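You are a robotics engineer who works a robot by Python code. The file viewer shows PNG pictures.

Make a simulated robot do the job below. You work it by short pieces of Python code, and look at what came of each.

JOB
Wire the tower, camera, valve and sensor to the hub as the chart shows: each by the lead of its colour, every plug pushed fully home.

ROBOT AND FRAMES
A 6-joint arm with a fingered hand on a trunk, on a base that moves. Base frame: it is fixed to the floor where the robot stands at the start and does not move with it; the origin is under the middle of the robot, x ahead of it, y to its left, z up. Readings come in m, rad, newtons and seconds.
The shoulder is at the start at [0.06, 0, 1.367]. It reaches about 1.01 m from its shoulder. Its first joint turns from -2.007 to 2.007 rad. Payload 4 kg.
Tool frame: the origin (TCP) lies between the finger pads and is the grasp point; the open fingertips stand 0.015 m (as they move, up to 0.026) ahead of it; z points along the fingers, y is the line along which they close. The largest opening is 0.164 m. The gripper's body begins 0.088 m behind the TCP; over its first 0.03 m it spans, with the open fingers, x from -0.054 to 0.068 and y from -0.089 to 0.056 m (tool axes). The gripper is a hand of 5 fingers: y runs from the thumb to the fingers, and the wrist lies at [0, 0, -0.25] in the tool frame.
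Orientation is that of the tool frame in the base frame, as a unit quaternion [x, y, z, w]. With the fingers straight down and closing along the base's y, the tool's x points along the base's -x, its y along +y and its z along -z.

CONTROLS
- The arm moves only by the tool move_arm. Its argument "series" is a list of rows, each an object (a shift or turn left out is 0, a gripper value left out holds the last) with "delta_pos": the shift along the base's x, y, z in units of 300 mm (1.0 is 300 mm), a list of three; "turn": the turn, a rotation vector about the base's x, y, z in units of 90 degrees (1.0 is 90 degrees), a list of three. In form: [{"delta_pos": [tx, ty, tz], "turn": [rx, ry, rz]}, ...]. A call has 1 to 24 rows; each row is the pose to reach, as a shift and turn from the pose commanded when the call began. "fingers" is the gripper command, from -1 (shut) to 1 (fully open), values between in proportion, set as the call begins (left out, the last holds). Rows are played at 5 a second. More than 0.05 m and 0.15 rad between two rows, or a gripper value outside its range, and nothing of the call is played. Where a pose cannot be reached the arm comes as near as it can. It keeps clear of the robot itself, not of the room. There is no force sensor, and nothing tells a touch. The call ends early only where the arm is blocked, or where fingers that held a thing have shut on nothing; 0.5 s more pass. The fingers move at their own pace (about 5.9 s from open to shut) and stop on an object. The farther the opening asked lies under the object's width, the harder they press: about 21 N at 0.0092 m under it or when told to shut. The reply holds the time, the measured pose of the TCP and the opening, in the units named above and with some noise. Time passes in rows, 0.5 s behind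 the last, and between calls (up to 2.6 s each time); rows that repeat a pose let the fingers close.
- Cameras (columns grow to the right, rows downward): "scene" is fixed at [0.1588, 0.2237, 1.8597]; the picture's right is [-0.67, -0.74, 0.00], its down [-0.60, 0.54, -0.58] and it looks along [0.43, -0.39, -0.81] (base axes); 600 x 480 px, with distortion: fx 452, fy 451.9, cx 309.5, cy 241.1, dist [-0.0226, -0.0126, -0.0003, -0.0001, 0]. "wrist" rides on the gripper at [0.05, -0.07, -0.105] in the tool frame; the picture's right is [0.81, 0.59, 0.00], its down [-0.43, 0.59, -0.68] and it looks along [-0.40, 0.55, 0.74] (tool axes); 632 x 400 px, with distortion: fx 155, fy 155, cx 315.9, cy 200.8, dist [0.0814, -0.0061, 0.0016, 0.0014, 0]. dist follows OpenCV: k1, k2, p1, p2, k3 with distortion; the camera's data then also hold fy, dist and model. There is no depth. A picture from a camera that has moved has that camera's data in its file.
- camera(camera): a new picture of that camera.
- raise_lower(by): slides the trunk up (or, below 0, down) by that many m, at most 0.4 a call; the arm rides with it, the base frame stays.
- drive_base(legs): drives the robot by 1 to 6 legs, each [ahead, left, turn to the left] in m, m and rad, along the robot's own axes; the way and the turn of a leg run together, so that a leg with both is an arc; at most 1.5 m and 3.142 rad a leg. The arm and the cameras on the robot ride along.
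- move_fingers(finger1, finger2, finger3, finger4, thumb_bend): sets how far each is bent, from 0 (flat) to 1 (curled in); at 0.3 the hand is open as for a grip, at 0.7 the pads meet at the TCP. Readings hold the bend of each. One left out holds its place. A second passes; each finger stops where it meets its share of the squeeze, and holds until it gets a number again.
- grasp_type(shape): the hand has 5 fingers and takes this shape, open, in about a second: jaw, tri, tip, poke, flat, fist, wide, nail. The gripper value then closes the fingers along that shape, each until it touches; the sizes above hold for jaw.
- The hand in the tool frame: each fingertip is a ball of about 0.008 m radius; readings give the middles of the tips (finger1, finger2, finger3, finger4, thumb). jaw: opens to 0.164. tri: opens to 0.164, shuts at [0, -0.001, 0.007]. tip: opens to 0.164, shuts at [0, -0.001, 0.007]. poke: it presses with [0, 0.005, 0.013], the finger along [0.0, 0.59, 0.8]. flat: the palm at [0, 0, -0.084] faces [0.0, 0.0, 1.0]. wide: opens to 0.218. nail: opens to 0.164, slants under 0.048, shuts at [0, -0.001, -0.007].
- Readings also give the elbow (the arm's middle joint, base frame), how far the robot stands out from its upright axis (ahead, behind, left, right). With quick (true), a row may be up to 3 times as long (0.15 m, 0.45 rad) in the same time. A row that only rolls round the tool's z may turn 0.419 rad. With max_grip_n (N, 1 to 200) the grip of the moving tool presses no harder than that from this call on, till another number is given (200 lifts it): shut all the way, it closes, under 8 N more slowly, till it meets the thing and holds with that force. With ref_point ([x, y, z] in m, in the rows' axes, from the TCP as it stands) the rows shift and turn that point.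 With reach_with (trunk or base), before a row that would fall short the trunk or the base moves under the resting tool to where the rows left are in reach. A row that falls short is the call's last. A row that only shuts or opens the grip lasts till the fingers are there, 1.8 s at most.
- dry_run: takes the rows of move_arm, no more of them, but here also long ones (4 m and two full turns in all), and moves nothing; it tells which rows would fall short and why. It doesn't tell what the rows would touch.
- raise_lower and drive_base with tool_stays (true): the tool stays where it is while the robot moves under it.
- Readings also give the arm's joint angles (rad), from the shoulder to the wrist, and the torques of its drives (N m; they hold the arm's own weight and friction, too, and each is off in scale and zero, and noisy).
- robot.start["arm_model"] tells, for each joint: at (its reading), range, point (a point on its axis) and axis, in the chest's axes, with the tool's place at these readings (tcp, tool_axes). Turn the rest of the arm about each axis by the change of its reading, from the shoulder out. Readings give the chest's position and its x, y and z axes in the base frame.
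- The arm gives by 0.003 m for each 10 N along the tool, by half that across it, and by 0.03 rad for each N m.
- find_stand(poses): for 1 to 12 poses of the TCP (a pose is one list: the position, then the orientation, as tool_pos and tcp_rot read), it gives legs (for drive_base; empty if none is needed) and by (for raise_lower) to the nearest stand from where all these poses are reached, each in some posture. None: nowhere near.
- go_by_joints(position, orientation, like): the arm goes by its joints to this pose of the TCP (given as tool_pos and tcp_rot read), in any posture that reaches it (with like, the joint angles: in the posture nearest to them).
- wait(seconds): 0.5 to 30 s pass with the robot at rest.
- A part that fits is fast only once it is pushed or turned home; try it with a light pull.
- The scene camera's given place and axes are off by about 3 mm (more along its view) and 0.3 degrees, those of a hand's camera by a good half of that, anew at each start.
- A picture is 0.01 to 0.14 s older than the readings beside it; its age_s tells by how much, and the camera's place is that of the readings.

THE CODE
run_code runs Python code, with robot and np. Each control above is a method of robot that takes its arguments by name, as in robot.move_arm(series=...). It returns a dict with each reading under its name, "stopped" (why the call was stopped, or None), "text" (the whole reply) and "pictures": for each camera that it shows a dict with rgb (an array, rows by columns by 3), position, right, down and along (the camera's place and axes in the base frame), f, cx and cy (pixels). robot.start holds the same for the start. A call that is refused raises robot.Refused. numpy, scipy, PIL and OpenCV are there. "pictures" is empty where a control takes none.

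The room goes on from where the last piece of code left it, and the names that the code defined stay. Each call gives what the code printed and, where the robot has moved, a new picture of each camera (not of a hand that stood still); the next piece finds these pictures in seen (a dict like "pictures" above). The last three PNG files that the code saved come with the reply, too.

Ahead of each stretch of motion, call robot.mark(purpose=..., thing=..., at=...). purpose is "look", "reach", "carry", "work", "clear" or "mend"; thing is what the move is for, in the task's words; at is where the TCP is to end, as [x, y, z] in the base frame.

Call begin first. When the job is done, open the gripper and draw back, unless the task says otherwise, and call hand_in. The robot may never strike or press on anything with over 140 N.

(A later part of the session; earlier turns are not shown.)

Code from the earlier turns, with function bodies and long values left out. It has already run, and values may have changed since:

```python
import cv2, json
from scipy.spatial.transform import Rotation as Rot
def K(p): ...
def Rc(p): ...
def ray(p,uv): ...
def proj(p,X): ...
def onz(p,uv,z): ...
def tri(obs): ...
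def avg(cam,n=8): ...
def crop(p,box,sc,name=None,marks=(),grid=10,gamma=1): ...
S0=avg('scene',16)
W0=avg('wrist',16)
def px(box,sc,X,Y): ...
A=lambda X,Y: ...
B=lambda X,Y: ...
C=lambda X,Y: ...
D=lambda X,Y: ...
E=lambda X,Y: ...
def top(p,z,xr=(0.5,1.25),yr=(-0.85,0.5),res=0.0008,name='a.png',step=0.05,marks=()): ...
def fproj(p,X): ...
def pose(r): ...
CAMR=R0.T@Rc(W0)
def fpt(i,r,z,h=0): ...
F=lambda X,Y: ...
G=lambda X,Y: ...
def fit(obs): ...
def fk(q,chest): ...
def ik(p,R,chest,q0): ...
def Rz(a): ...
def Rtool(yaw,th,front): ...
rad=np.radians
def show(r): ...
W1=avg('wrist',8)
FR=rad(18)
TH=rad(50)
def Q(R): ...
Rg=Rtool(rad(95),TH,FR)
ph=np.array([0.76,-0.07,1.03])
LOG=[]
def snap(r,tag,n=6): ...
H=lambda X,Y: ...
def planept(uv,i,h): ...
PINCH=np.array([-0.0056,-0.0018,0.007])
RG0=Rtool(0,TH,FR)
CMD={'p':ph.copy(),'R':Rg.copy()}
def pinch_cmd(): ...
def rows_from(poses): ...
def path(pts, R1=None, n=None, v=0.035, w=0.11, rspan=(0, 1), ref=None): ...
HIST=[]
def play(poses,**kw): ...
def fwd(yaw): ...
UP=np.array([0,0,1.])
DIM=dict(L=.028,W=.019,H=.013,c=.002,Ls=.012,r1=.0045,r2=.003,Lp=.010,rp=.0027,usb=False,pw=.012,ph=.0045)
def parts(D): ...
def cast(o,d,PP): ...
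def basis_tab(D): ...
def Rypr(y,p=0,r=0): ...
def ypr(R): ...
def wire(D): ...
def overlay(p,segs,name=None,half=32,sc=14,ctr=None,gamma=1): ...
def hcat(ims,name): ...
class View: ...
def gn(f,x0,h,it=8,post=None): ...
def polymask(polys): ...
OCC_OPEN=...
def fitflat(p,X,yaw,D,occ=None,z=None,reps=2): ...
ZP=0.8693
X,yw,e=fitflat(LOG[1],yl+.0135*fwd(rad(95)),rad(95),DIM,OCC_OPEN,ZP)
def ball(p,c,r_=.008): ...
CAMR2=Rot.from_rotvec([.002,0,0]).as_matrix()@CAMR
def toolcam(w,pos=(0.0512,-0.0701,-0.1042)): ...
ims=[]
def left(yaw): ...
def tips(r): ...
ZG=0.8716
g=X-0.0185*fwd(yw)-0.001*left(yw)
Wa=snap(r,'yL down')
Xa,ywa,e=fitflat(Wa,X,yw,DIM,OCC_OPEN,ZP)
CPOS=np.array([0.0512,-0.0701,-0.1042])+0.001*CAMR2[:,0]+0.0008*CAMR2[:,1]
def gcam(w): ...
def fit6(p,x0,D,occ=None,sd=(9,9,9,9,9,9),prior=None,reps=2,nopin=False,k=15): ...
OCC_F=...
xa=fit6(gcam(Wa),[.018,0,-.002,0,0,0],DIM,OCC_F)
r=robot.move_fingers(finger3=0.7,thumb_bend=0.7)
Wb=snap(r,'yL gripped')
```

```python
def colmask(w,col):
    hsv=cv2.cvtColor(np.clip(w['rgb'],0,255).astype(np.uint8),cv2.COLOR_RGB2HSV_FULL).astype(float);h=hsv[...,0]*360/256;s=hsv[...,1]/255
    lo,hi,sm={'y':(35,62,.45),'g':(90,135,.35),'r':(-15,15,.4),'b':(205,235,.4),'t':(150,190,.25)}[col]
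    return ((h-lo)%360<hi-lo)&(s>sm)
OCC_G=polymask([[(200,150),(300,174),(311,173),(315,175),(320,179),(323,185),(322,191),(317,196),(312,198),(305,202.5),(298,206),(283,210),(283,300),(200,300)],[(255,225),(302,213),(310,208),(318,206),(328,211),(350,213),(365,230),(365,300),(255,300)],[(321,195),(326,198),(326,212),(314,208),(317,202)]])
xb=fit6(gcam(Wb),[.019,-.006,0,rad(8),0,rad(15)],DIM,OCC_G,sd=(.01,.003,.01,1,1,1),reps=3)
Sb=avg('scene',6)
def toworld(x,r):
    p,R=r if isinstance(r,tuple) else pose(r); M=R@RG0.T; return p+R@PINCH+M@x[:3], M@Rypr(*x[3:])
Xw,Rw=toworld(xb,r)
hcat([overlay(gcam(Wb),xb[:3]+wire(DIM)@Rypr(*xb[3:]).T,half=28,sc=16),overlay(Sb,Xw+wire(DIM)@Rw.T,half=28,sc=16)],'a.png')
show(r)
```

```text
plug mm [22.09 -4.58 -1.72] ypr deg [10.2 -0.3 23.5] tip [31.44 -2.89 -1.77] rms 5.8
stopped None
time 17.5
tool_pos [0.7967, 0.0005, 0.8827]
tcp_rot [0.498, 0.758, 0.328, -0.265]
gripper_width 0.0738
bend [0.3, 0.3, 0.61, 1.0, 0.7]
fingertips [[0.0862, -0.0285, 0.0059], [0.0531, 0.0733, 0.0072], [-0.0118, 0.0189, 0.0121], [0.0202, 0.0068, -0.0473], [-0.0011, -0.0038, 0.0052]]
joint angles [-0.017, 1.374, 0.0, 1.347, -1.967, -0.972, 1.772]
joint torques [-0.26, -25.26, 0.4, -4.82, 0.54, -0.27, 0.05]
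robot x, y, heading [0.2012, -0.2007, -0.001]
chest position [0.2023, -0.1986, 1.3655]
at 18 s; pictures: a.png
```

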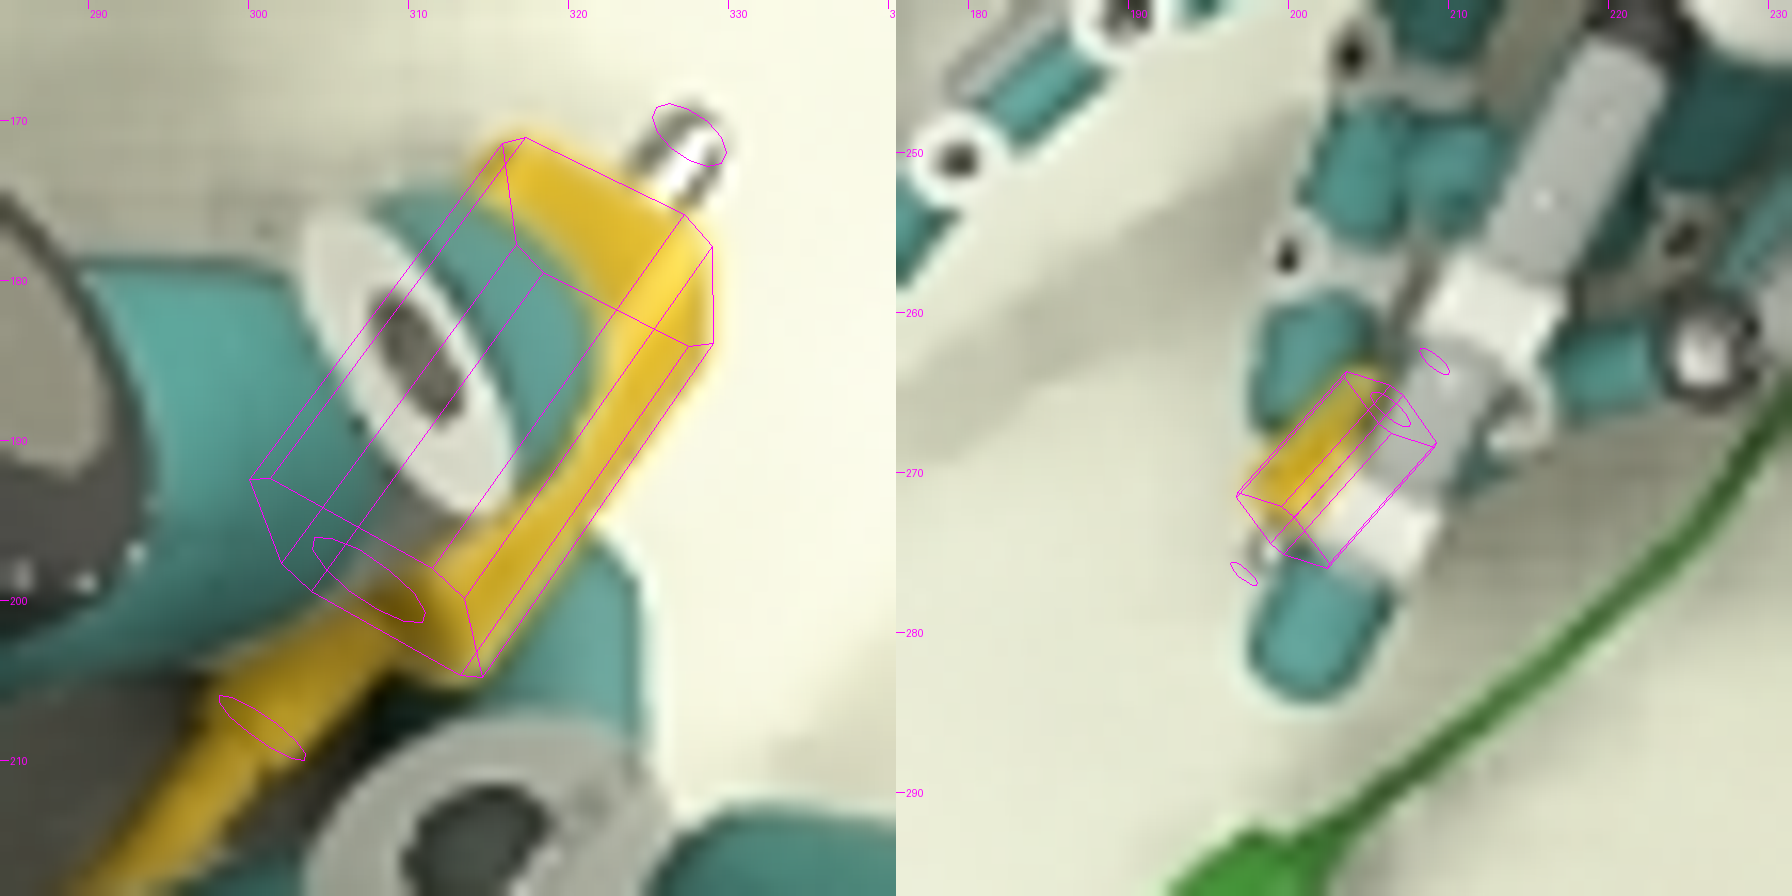

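```python
robot.mark(purpose='carry',thing='yellow plug to hub socket A',at=[0.915,-0.08,0.915])
r=play(path([pinch_cmd()+0.032*UP],n=5)); tips(r)
Wc=snap(r,'yL lifted')
xc=fit6(gcam(Wc),xb,DIM,OCC_G,sd=(.01,.003,.01,1,1,1),reps=2)
overlay(gcam(Wc),xc[:3]+wire(DIM)@Rypr(*xc[3:]).T,'a.png',half=28,sc=16)
```

```text
t 19.1 stopped None err mm [ 0.1 -0.4 -0.2] rot err [-0.0041  0.004  -0.0039] tq [-0.03, -25.25, -0.32, -5.53, 0.47, -1.03, 0.12]
f3 [  0.3 -16.4  -9.1] thumb [1.6 9.2 2.6] f4 [-24.1  -0.2  55.7] [0.3, 0.3, 0.62, 1.0, 0.7] None
yL lifted 4 cam in tool [ 0.0521 -0.0701 -0.1047] [0.0052 0.0009 0.0013]
plug mm [17.67 -3.77 -3.65] ypr deg [  4.  -11.1  19.4] tip [26.97 -3.13 -5.49] rms 5.3
at 20 s; pictures: scene, wrist, a.png
```

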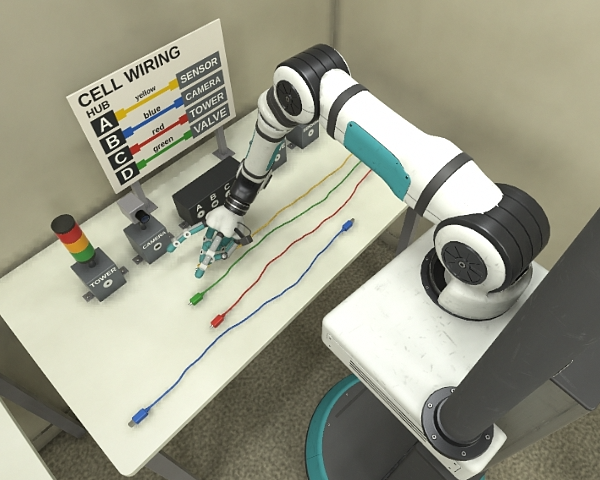

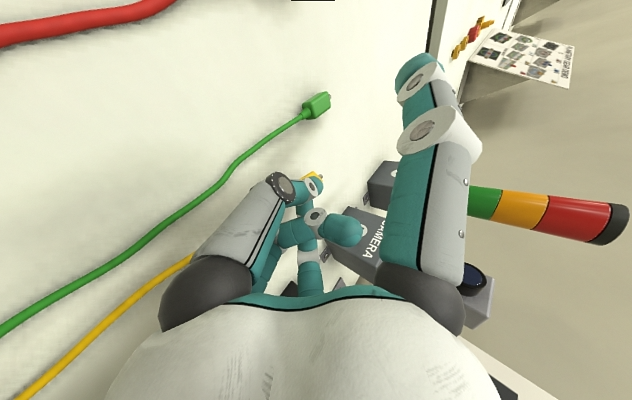

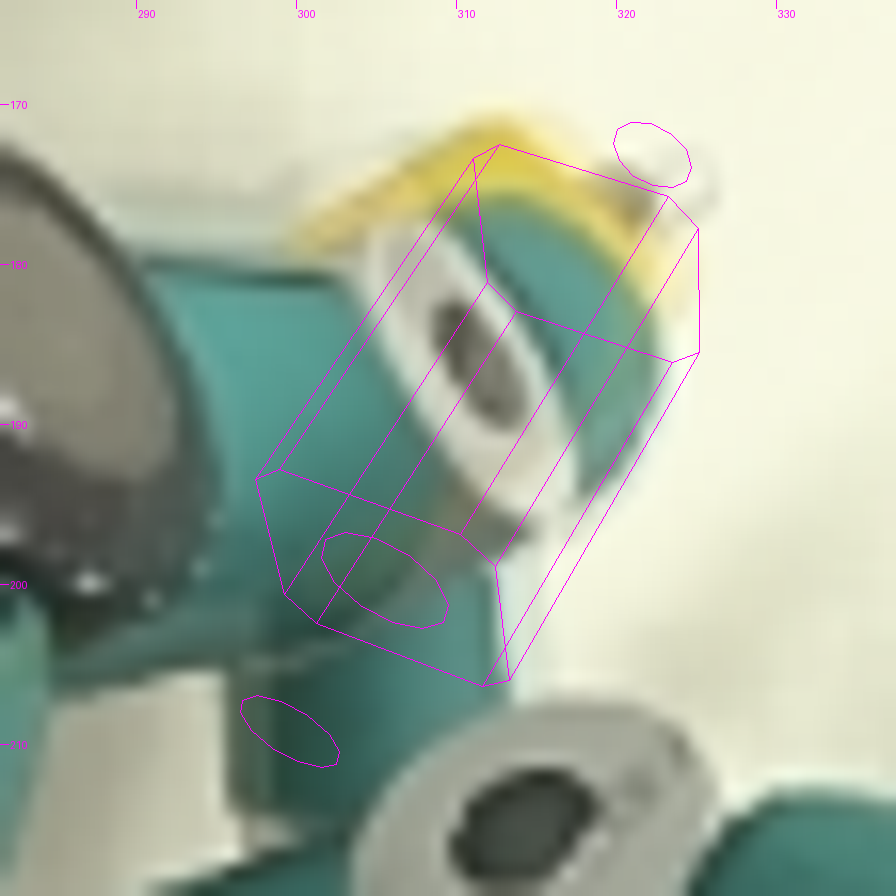

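```python
r=robot.wait(seconds=0.5); tips(r); print(r['fingertips'])
Wc=snap(r,'yL dropped'); Sb=avg('scene',6)
hcat([crop(Wc,(270,150,350,230),11),crop(Sb,(170,225,250,305),11)],'a.png')
for h in HIST: print(h['fingertips'])
```

```text
f3 [ -3.1 -17.6 -12.9] thumb [0.8 2.6 6.2] f4 [-24.1  -0.2  55.7] [0.3, 0.3, 0.6, 1.0, 0.7] None
[[0.0862, -0.0285, 0.0059], [0.0531, 0.0733, 0.0072], [-0.0223, 0.0113, 0.0129], [0.0202, 0.0068, -0.0473], [0.0002, -0.0026, 0.0036]]
yL dropped 5 cam in tool [ 0.0522 -0.0701 -0.1048] [0.0052 0.0009 0.0012]
[[0.0862, -0.0285, 0.0059], [0.0531, 0.0733, 0.0072], [-0.0179, 0.0231, 0.0075], [0.0202, 0.0068, -0.0473], [0.0, -0.0275, 0.0069]]
[[0.0862, -0.0285, 0.0059], [0.0531, 0.0733, 0.0072], [-0.0143, 0.0195, 0.0068], [0.0202, 0.0068, -0.0473], [0.0004, -0.0245, 0.0071]]
[[0.0862, -0.0285, 0.0059], [0.0531, 0.0733, 0.0072], [-0.0171, 0.0117, 0.0131], [0.0202, 0.0068, -0.0473], [0.0001, -0.0096, 0.0066]]
at 20 s; pictures: scene, wrist, a.png
```

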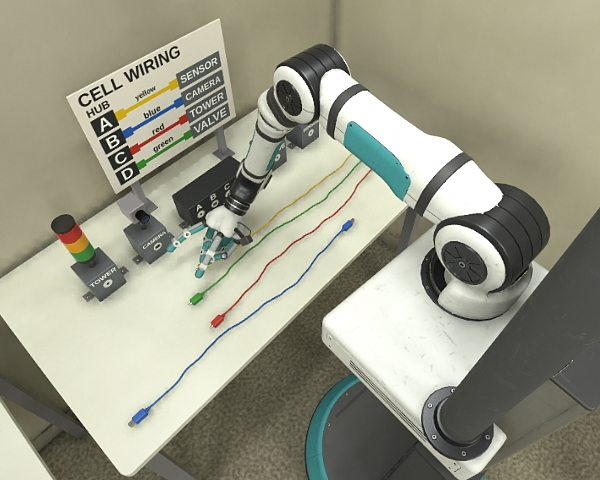

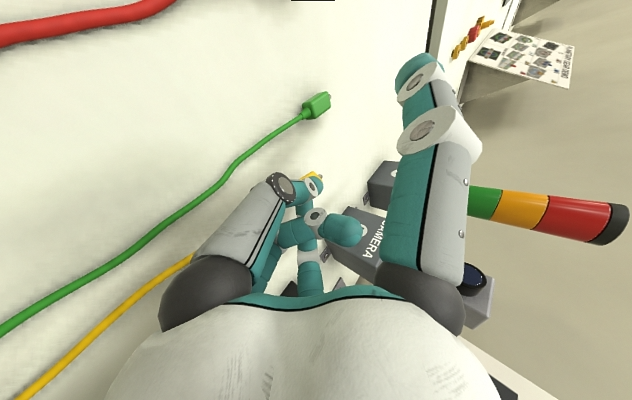

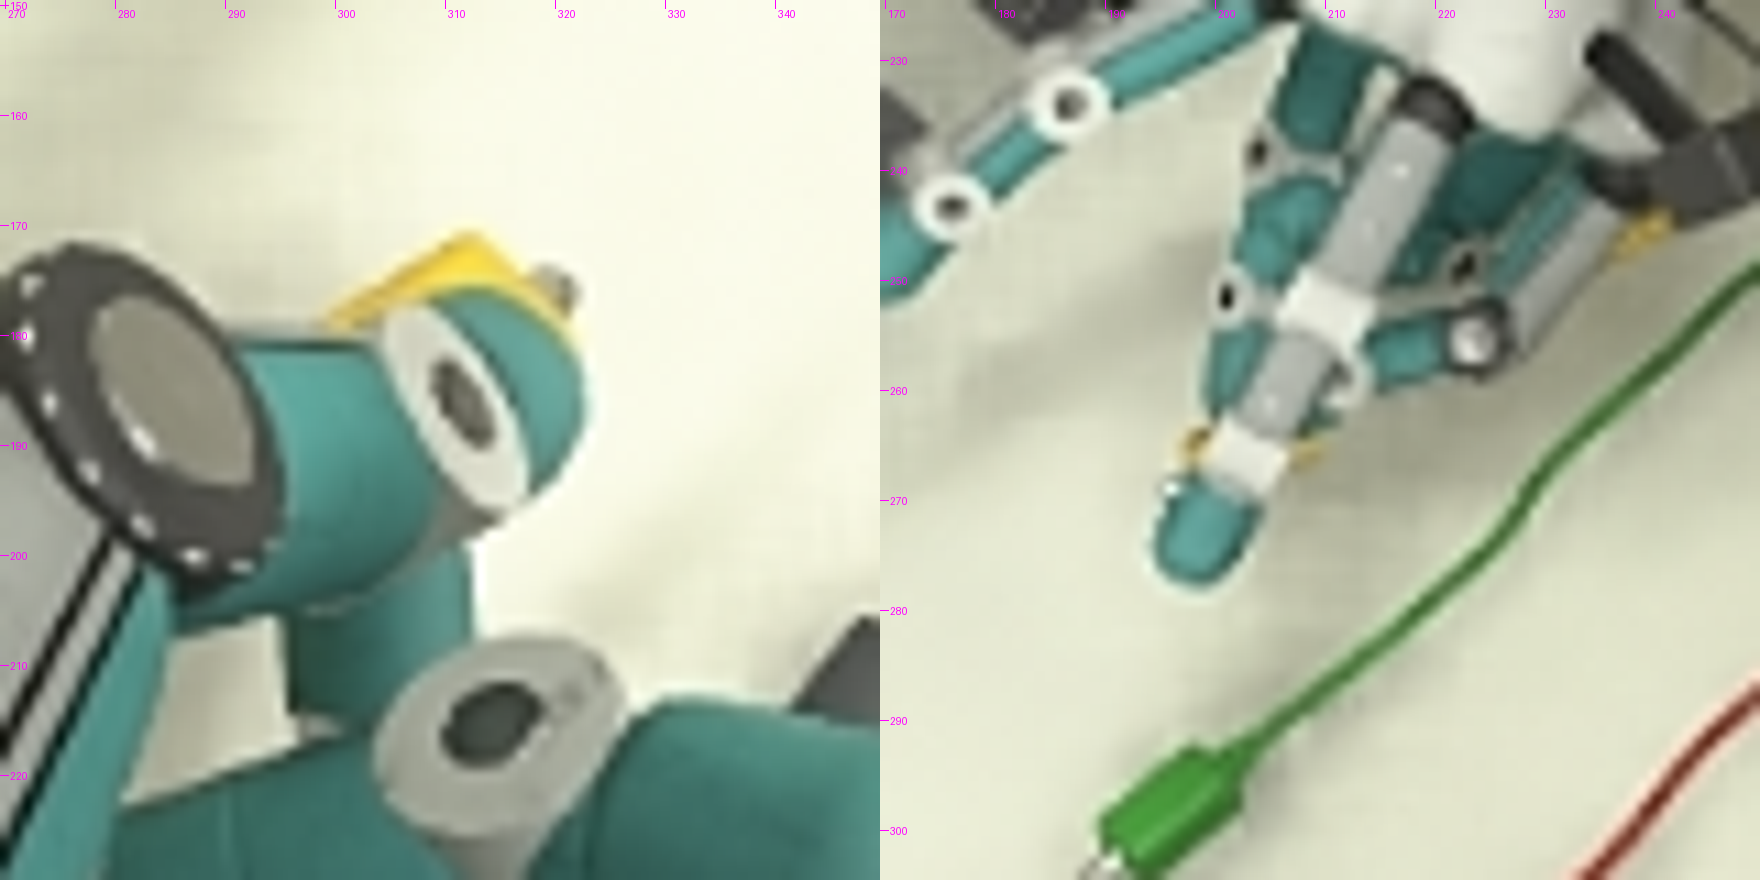

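```python
robot.mark(purpose='mend',thing='yellow plug rolled in the pinch',at=CMD['p'].tolist())
r=robot.move_fingers(thumb_bend=0.68); tips(r); print(r['fingertips'])
Wc=snap(r,'yL eased')
crop(Wc,(270,150,350,230),11,'a.png')
```

```text
f3 [ -1.6 -17.6 -14.1] thumb [ 0.6 10.5  1.8] f4 [-24.1  -0.2  55.7] [0.3, 0.3, 0.59, 1.0, 0.68] None
[[0.0862, -0.0285, 0.0059], [0.0531, 0.0733, 0.0072], [-0.0223, 0.0113, 0.0148], [0.0202, 0.0068, -0.0473], [-0.0007, -0.0113, 0.0063]]
yL eased 6 cam in tool [ 0.0521 -0.0701 -0.1048] [0.0051 0.0008 0.0014]
at 21 s; pictures: scene, wrist, a.png
```

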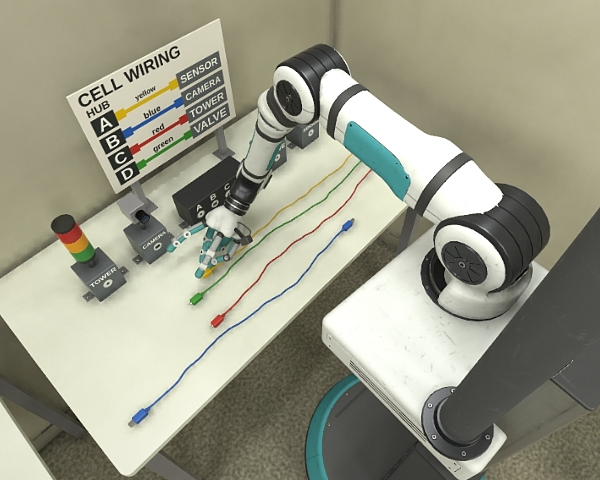

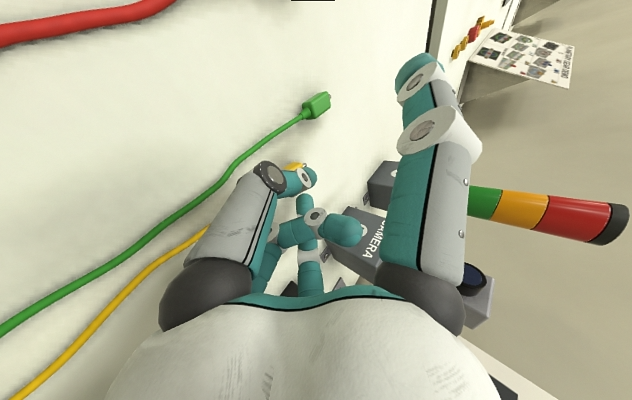

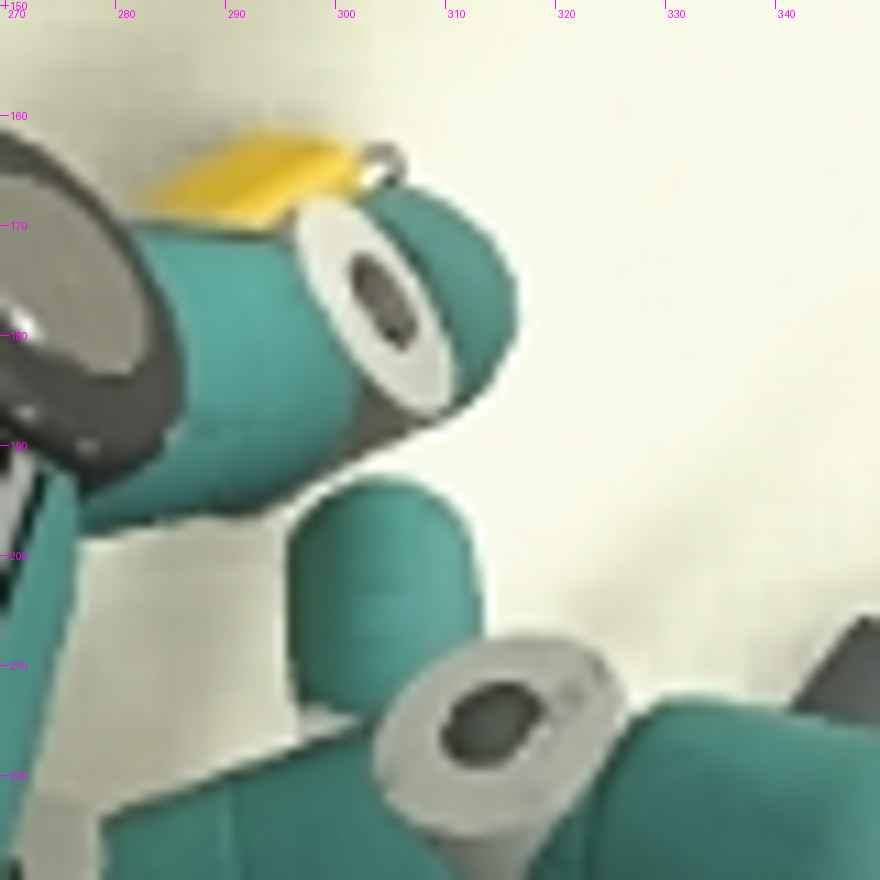

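```python
robot.mark(purpose='mend',thing='dropped left plug of the yellow lead',at=[0.797,0.0,0.882])
r=robot.move_fingers(finger1=0.22,finger3=0.55,thumb_bend=0.7); tips(r); print(r['fingertips'])
Wd=snap(r,'yL reopened'); Sb=avg('scene',6)
hcat([crop(Wd,(270,140,350,220),11),crop(Sb,(170,225,250,305),11)],'a.png')
```

```text
f3 [  2.6 -36.8  -9. ] thumb [1.2 7.6 2.9] f4 [-24.1  -0.2  55.7] [0.22, 0.3, 0.53, 1.0, 0.7] None
[[0.0947, -0.0309, 0.0015], [0.0531, 0.0733, 0.0072], [-0.0219, 0.0316, 0.0148], [0.0202, 0.0068, -0.0473], [-0.0004, -0.0081, 0.006]]
yL reopened 7 cam in tool [ 0.0522 -0.0701 -0.1048] [0.0051 0.0008 0.0014]
at 22 s; pictures: scene, wrist, a.png
```

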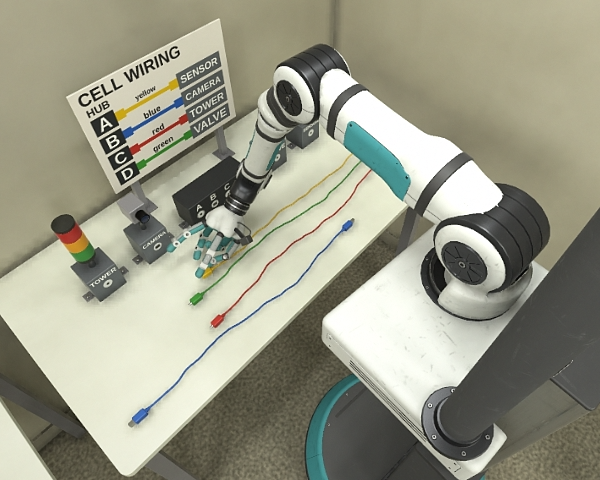

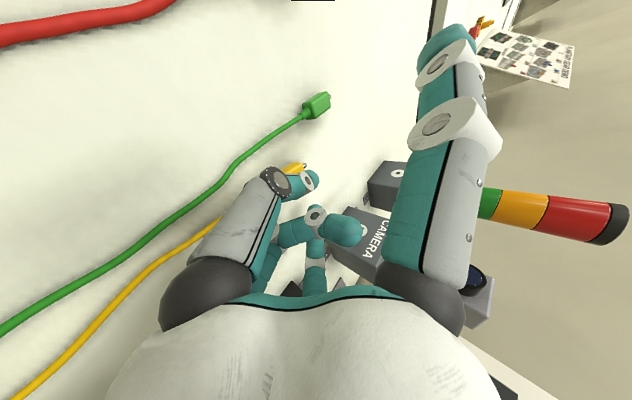

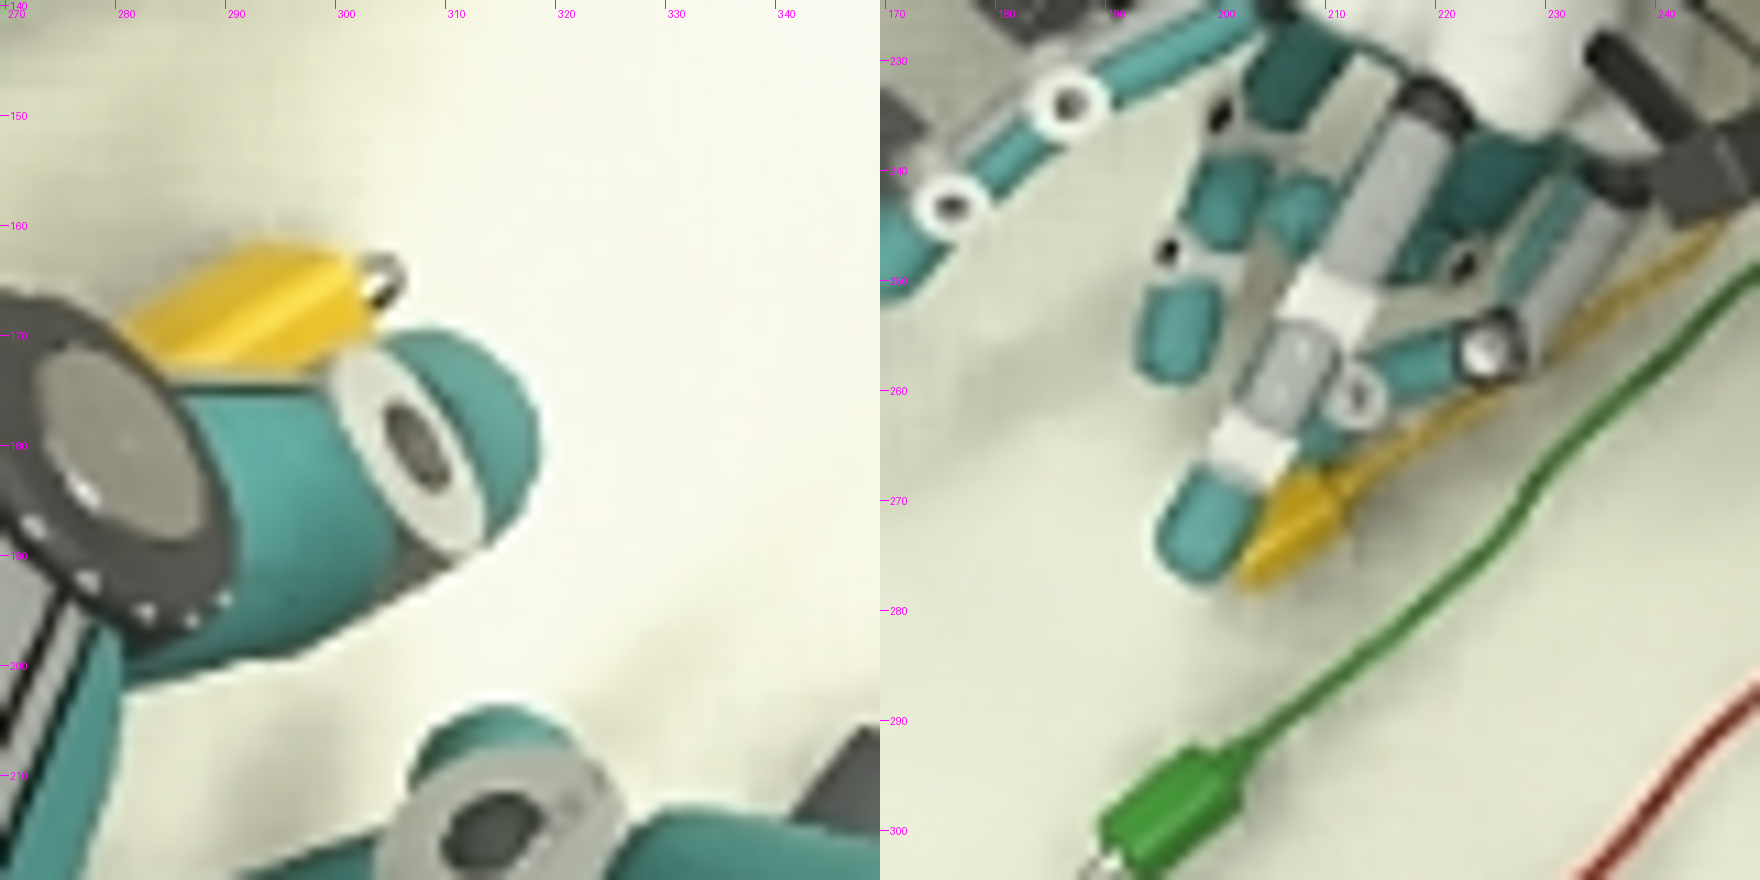

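```python
OCC_T=polymask([[(200,160),(272,164.5),(281,169),(285,172.5),(299,172),(302,169),(310,168),(317,173),(320,180),(318,188),(312,193),(297,200),(285,204),(283,300),(200,300)],[(255,225),(302,213),(306,207),(315,202),(323,206),(328,211),(350,213),(365,230),(365,300),(255,300)]])
X,yw,e=fitflat(Wd,np.array([.793,.0205,ZP]),rad(97),DIM,OCC_T,ZP,reps=3);print(X,np.degrees(yw),e)
hcat([overlay(Wd,X+wire(DIM)@Rypr(yw).T,half=24,sc=18),overlay(Sb,X+[.0013,.0004,0]+wire(DIM)@Rypr(yw).T,half=14,sc=30)],'a.png')
```

```text
[0.7913 0.0232 0.8693] 90.85106460661096 4.0606852844893995
at 22 s; pictures: a.png
```

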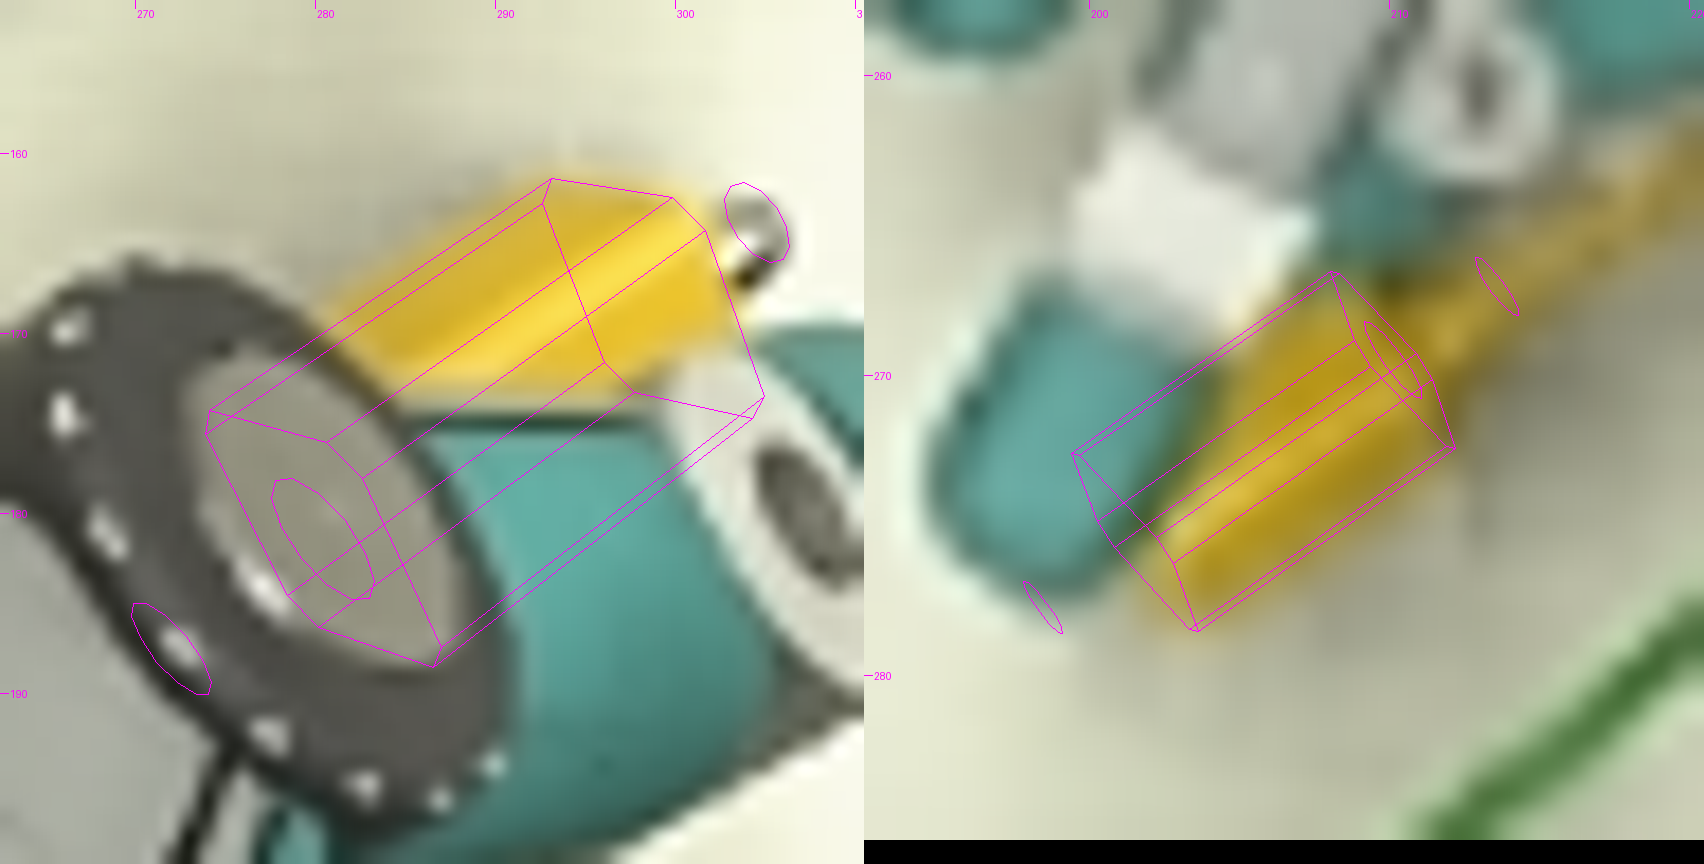

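```python
FR=rad(27); PINCH=np.array([-0.0068,0.0054,0.007]); RG0=Rtool(0,TH,FR)
r=robot.move_fingers(finger1=0.15,finger2=0.05,finger3=0.585); tips(r); print(r['fingertips'],r['time'])
print(RG0@(np.array(r['fingertips'])-PINCH).T)
```

```text
f3 [  0.2 -25.9  -2. ] thumb [-1.  14.9  0.3] f4 [-25.7  11.   53.8] [0.16, 0.08, 0.57, 1.0, 0.7] None
[[0.1027, -0.0331, -0.0035], [0.0675, 0.0933, -0.0095], [-0.0198, 0.0278, 0.0084], [0.0202, 0.0068, -0.0473], [-0.0004, -0.0081, 0.006]] 23.6
[[ 0.0434  0.0556  0.0002 -0.0257 -0.001 ]
 [ 0.084  -0.0446 -0.0259  0.011   0.0149]
 [ 0.0681  0.0919 -0.002   0.0538  0.0003]]
at 24 s; pictures: scene, wrist
```

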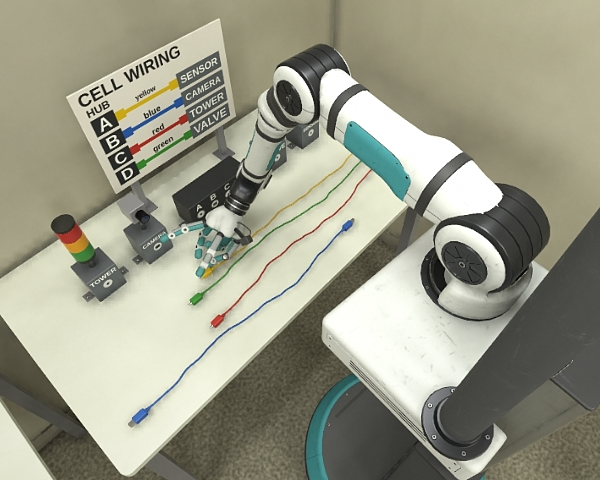

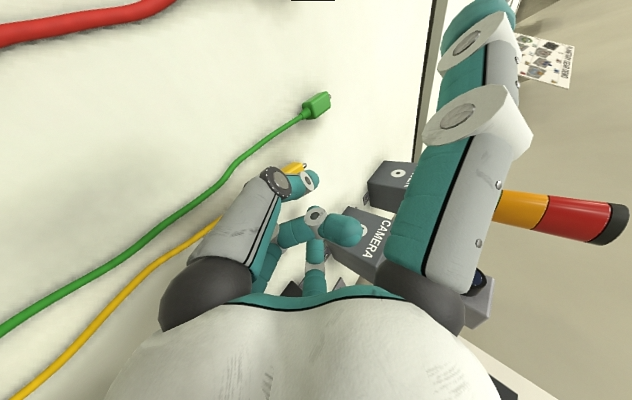

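```python
g=X-0.0185*fwd(yw)+0.0022*left(yw); g[2]=ZG
r=play(path([g+0.016*UP,g],Rtool(yw,TH,FR),n=6,rspan=(0,.6))); tips(r)
Wa=snap(r,'yL down2')
xa=fit6(gcam(Wa),[.0185,-.003,-.002,0,0,0],DIM,OCC_T,sd=(1,1,.0003,1,.005,.005))
r=robot.move_fingers(finger3=0.7); tips(r); print(r['time'],r['joint torques'])
Wb=snap(r,'yL gripped2')
xb=fit6(gcam(Wb),xa+[0,.003,0,0,0,0],DIM,OCC_T,sd=(.01,.003,.003,1,1,1))
hcat([overlay(gcam(w),x[:3]+wire(DIM)@Rypr(*x[3:]).T,half=28,sc=16) for w,x in((Wa,xa),(Wb,xb))],'a.png')
```

```text
t 25.1 stopped None err mm [-0.7  1.7 -0.8] rot err [ 0.0023  0.0035 -0.0021] tq [0.1, -25.84, 0.02, -4.68, 0.47, -0.87, 0.05]
f3 [ -0.8 -25.   -0.9] thumb [-1.  14.9  0.3] f4 [-25.7  11.   53.8] [0.15, 0.08, 0.58, 1.0, 0.7] None
yL down2 8 cam in tool [ 0.05   -0.0697 -0.1056] [ 0.0039 -0.0007 -0.0022]
plug mm [17.12 -3.67 -1.34] ypr deg [-3.5 -0.1  0.5] tip [26.6  -4.24 -1.36] rms 5.2
f3 [  3.3 -13.9  -0.5] thumb [-0.6 15.7 -0.9] f4 [-25.7  11.   53.8] [0.15, 0.08, 0.62, 1.0, 0.7] None
26.4 [0.14, -25.44, 0.14, -3.67, 0.34, -0.9, 0.08]
yL gripped2 9 cam in tool [ 0.0508 -0.0703 -0.1041] [ 0.0033 -0.0009 -0.004 ]
plug mm [19.83  4.73 -2.79] ypr deg [ 5.8  0.3 -0.5] tip [29.28  5.7  -2.75] rms 5.9
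at 27 s; pictures: scene, wrist, a.png
```

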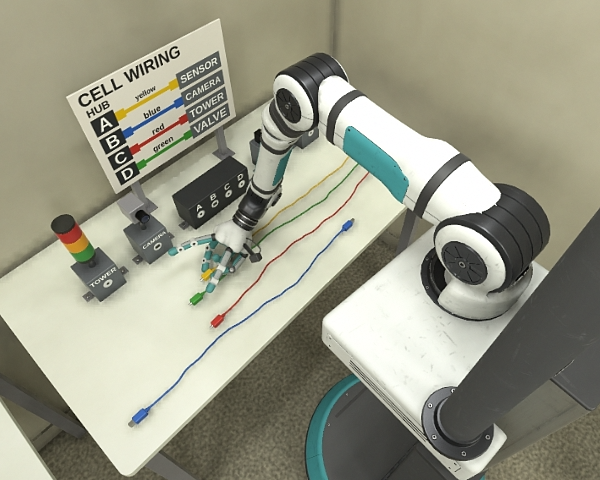

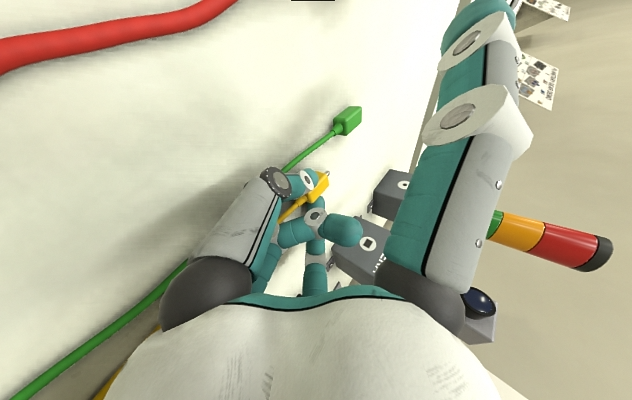

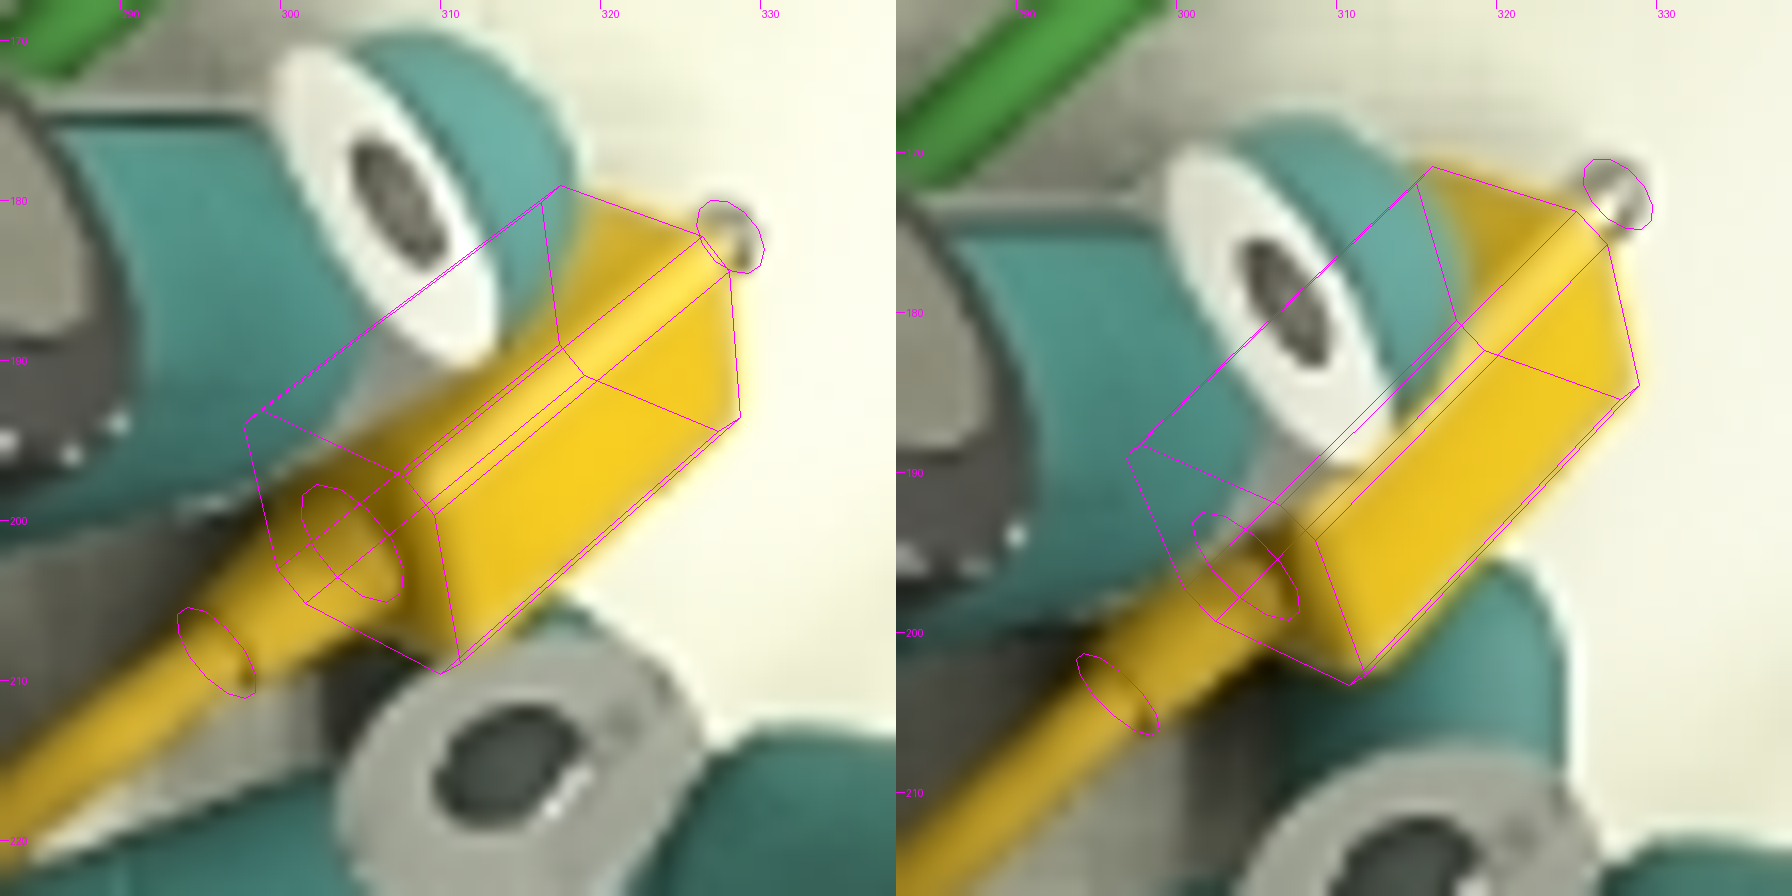

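```python
robot.mark(purpose='carry',thing='yellow plug to hub socket A',at=[0.915,-0.08,0.915])
r=play(path([pinch_cmd()+0.034*UP],n=4)); tips(r)
Wc=snap(r,'yL lifted2')
xc=fit6(gcam(Wc),xb,DIM,OCC_T,sd=(.01,.003,.003,1,1,1),reps=2)
overlay(gcam(Wc),xc[:3]+wire(DIM)@Rypr(*xc[3:]).T,'a.png',half=28,sc=16)
```

```text
t 27.8 stopped None err mm [ 0.7 -0.   0.5] rot err [ 0.0006  0.0015 -0.0019] tq [-0.37, -24.51, 0.28, -4.68, 0.35, -1.02, 0.06]
f3 [  3.5 -13.4  -3.3] thumb [-0.  15.3 -0. ] f4 [-25.7  11.   53.8] [0.15, 0.08, 0.61, 1.0, 0.7] None
yL lifted2 10 cam in tool [ 0.0511 -0.0715 -0.1039] [ 0.0014  0.0009 -0.0017]
plug mm [16.91  9.   -1.21] ypr deg [ 7.8 -1.5  9. ] tip [26.32 10.29 -1.47] rms 6.7
at 28 s; pictures: scene, wrist, a.png
```

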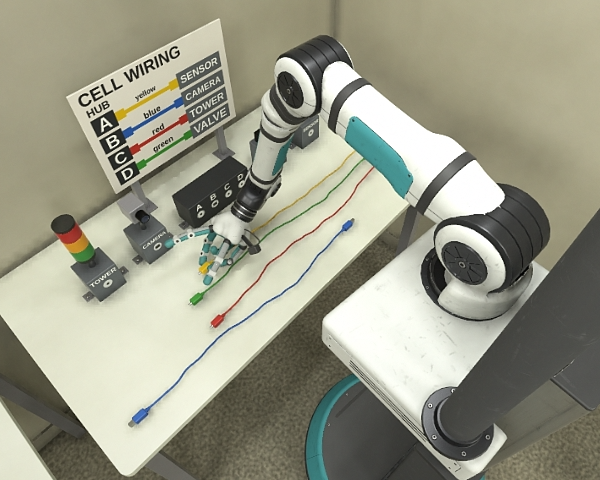

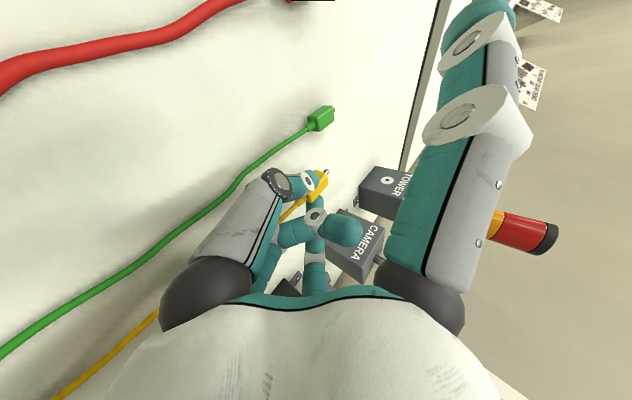

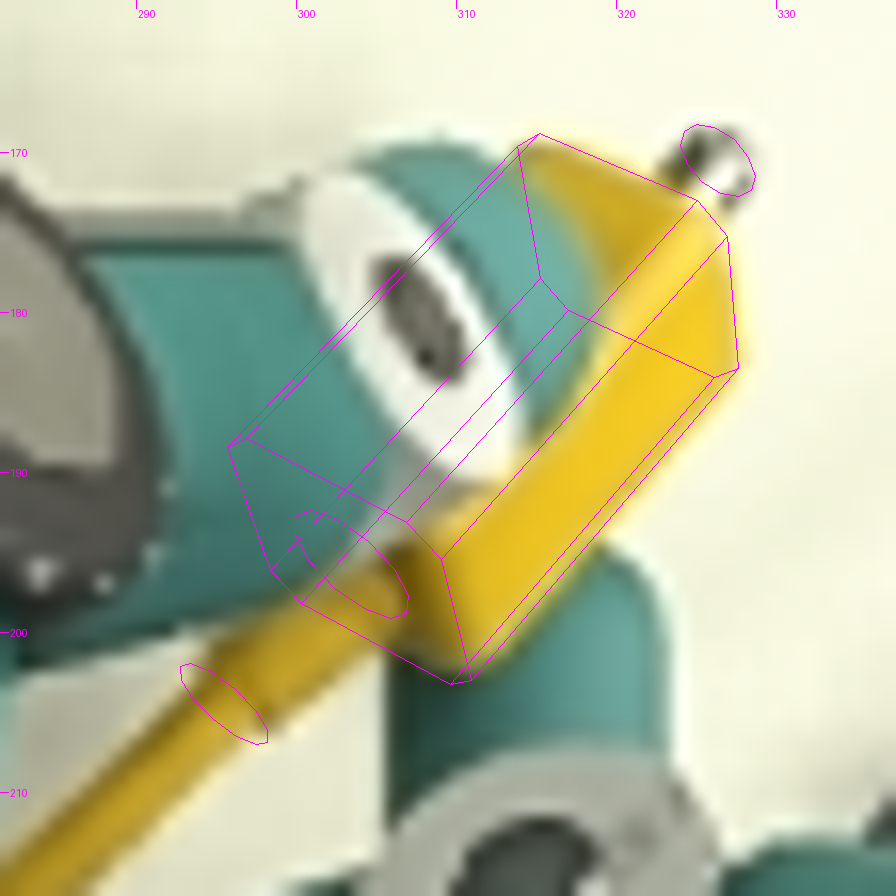

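```python
Xg=np.array([0.744,0.0847,ZP]); GO={}
for i in(0,1,2,3,4,7,8,9,10):
    w=LOG[i]; Xi,yi,e=fitflat(w,Xg,rad(95.5),DIM,None,ZP); GO[i]=fproj(w,Xi-.0135*fwd(yi))
    p,R=pose(w['r']); t=dict(w); t['position']=p+R@np.array([0.0512,-0.0701,-0.1042]); t['right'],t['down'],t['along']=(R@CAMR2).T
    print(i,(Xi-.0135*fwd(yi))*1000,round(np.degrees(yi),1),round(e,1),'via tool reading',onz(t,GO[i],ZP)*1000)
```

```text
0 [744.981   71.3748 869.3   ] 95.6 4.3 via tool reading [744.2139  71.6336 869.3   ]
1 [745.3252  71.0745 869.3   ] 95.6 4.8 via tool reading [745.836   70.9372 869.3   ]
2 [744.4437  69.5578 869.3   ] 95.3 5.4 via tool reading [745.7204  72.4946 869.3   ]
3 [746.0034  70.6483 869.3   ] 95.3 5.1 via tool reading [745.4468  71.4705 869.3   ]
4 [744.7692  71.256  869.3   ] 95.4 4.8 via tool reading [745.59    70.1863 869.3   ]
7 [744.7305  71.2024 869.3   ] 95.7 4.9 via tool reading [745.5181  70.0599 869.3   ]
8 [745.1475  67.8177 869.3   ] 94.8 5.1 via tool reading [744.469   69.4112 869.3   ]
9 [743.7467  68.397  869.3   ] 94.8 5.2 via tool reading [744.1777  69.2449 869.3   ]
10 [744.4945  70.1515 869.3   ] 94.9 4.8 via tool reading [745.9275  70.8688 869.3   ]
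at 28 s; pictures: none, as the robot has not moved
```

```python
cm={0:(ph,Rg),1:HIST[0]['cmd'],2:HIST[1]['cmd'],3:HIST[1]['cmd'],4:HIST[2]['cmd'],5:HIST[2]['cmd'],6:HIST[2]['cmd'],7:HIST[2]['cmd'],8:HIST[3]['cmd'],9:HIST[3]['cmd'],10:HIST[4]['cmd']}
for i in cm: LOG[i]['cmd']=cm[i]
C0=np.array([0.0512,-0.0701,-0.1042])
def snap(r,tag,n=6):
    w=avg('wrist',n); w.pop('all'); w['r']={k:v for k,v in r.items() if k!='pictures'}; w['tag']=tag; w['cmd']=(CMD['p'].copy(),CMD['R'].copy()); LOG.append(w); print(tag,len(LOG)-1)
    return w
for i in GO:
    w=LOG[i];p,R=w['cmd'];t=dict(w); t['position']=p+R@C0; t['right'],t['down'],t['along']=(R@CAMR2).T
    pt,Rt=pose(w['r']);Rk=Rc(w)@CAMR2.T;pk=w['position']-Rk@C0
    pf,Rf=fk(np.array(w['r']['joint angles']),np.array([.2015,-.1995,1.3656]))
    print(i,(onz(t,GO[i],ZP)*1000).round(1),'tool-cmd',((pt-p)*1000).round(1),'cam-cmd',((pk-p)*1000).round(1),'fk-cmd',((pf-p)*1000).round(1),(Rot.from_matrix(Rt@R.T).as_rotvec()*1000).round(0),(Rot.from_matrix(Rk@R.T).as_rotvec()*1000).round(0),w['r']['chest position'])
Sb=avg('scene',8)
for S in(S0,Sb): print(fitflat(S,Xg+[.001,.001,0],rad(95),DIM,None,ZP))
Xw,Rw=toworld(xc,r)
overlay(Sb,Xw+[.0005,.0004,0]+wire(DIM)@Rw.T,'a.png',half=28,sc=20)
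```

```text
0 [746.   72.2 869.3] tool-cmd [-0.8  0.4 -0.6] cam-cmd [-0.   0.1 -0.6] fk-cmd [-1.  -0.   0.4] [-2.  3.  2.] [-1.  2.  2.] [0.2025, -0.1988, 1.3654]
1 [746.2  70.5 869.3] tool-cmd [-0.1  0.9 -0.3] cam-cmd [-0.7  0.2  0.5] fk-cmd [-1.2  0.2  1.8] [-0.  2.  2.] [-2.  2.  2.] [0.2029, -0.1984, 1.3654]
2 [745.6  71.1 869.3] tool-cmd [-0.3 -0.3  1. ] cam-cmd [-0.9 -0.2 -0.9] fk-cmd [-1.2  0.   1.1] [-2.  4. -4.] [-4.  5. -1.] [0.2029, -0.1984, 1.3654]
3 [745.5  68.5 869.3] tool-cmd [-0.8 -0.1  2.1] cam-cmd [0.  0.2 1.2] fk-cmd [-0.7 -0.1  2. ] [-3.  3. -4.] [-2.  3. -4.] [0.2023, -0.1986, 1.3655]
4 [745.5  70.9 869.3] tool-cmd [ 0.1 -0.4 -0.2] cam-cmd [-0.7 -0.2  0.6] fk-cmd [-1.1  0.   1. ] [-4.  4. -4.] [-5.  7. -2.] [0.2028, -0.1984, 1.3654]
7 [745.4  70.9 869.3] tool-cmd [ 0.1 -0.4 -0.3] cam-cmd [-0.6 -0.3  0.6] fk-cmd [-0.1  0.   1.4] [-4.  4. -4.] [-5.  7. -2.] [0.2028, -0.1984, 1.3654]
8 [745.4  68.4 869.3] tool-cmd [-0.7  1.7 -0.8] cam-cmd [ 0.1  0.1 -0.6] fk-cmd [-1.4  0.2  1.2] [ 2.  3. -2.] [1. 3. 0.] [0.2029, -0.1984, 1.3654]
9 [744.6  67.8 869.3] tool-cmd [-0.9  0.2  0.4] cam-cmd [-0.9  0.1  0.2] fk-cmd [-1.4  0.2  1.9] [ 2.  3. -2.] [1. 1. 1.] [0.2027, -0.1984, 1.3654]
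10 [744.9  70.1 869.3] tool-cmd [ 0.7 -0.   0.5] cam-cmd [-0.5 -0.2 -0. ] fk-cmd [-1.6 -0.5  1.2] [ 1.  1. -2.] [ 2.  0. -1.] [0.2027, -0.1984, 1.3654]
(array([0.7451, 0.0855, 0.8693]), np.float64(1.6740460846606138), np.float64(4.669640537140246))
(array([0.7451, 0.0853, 0.8693]), np.float64(1.678279476519135), np.float64(4.780832083609226))
at 28 s; pictures: a.png
```

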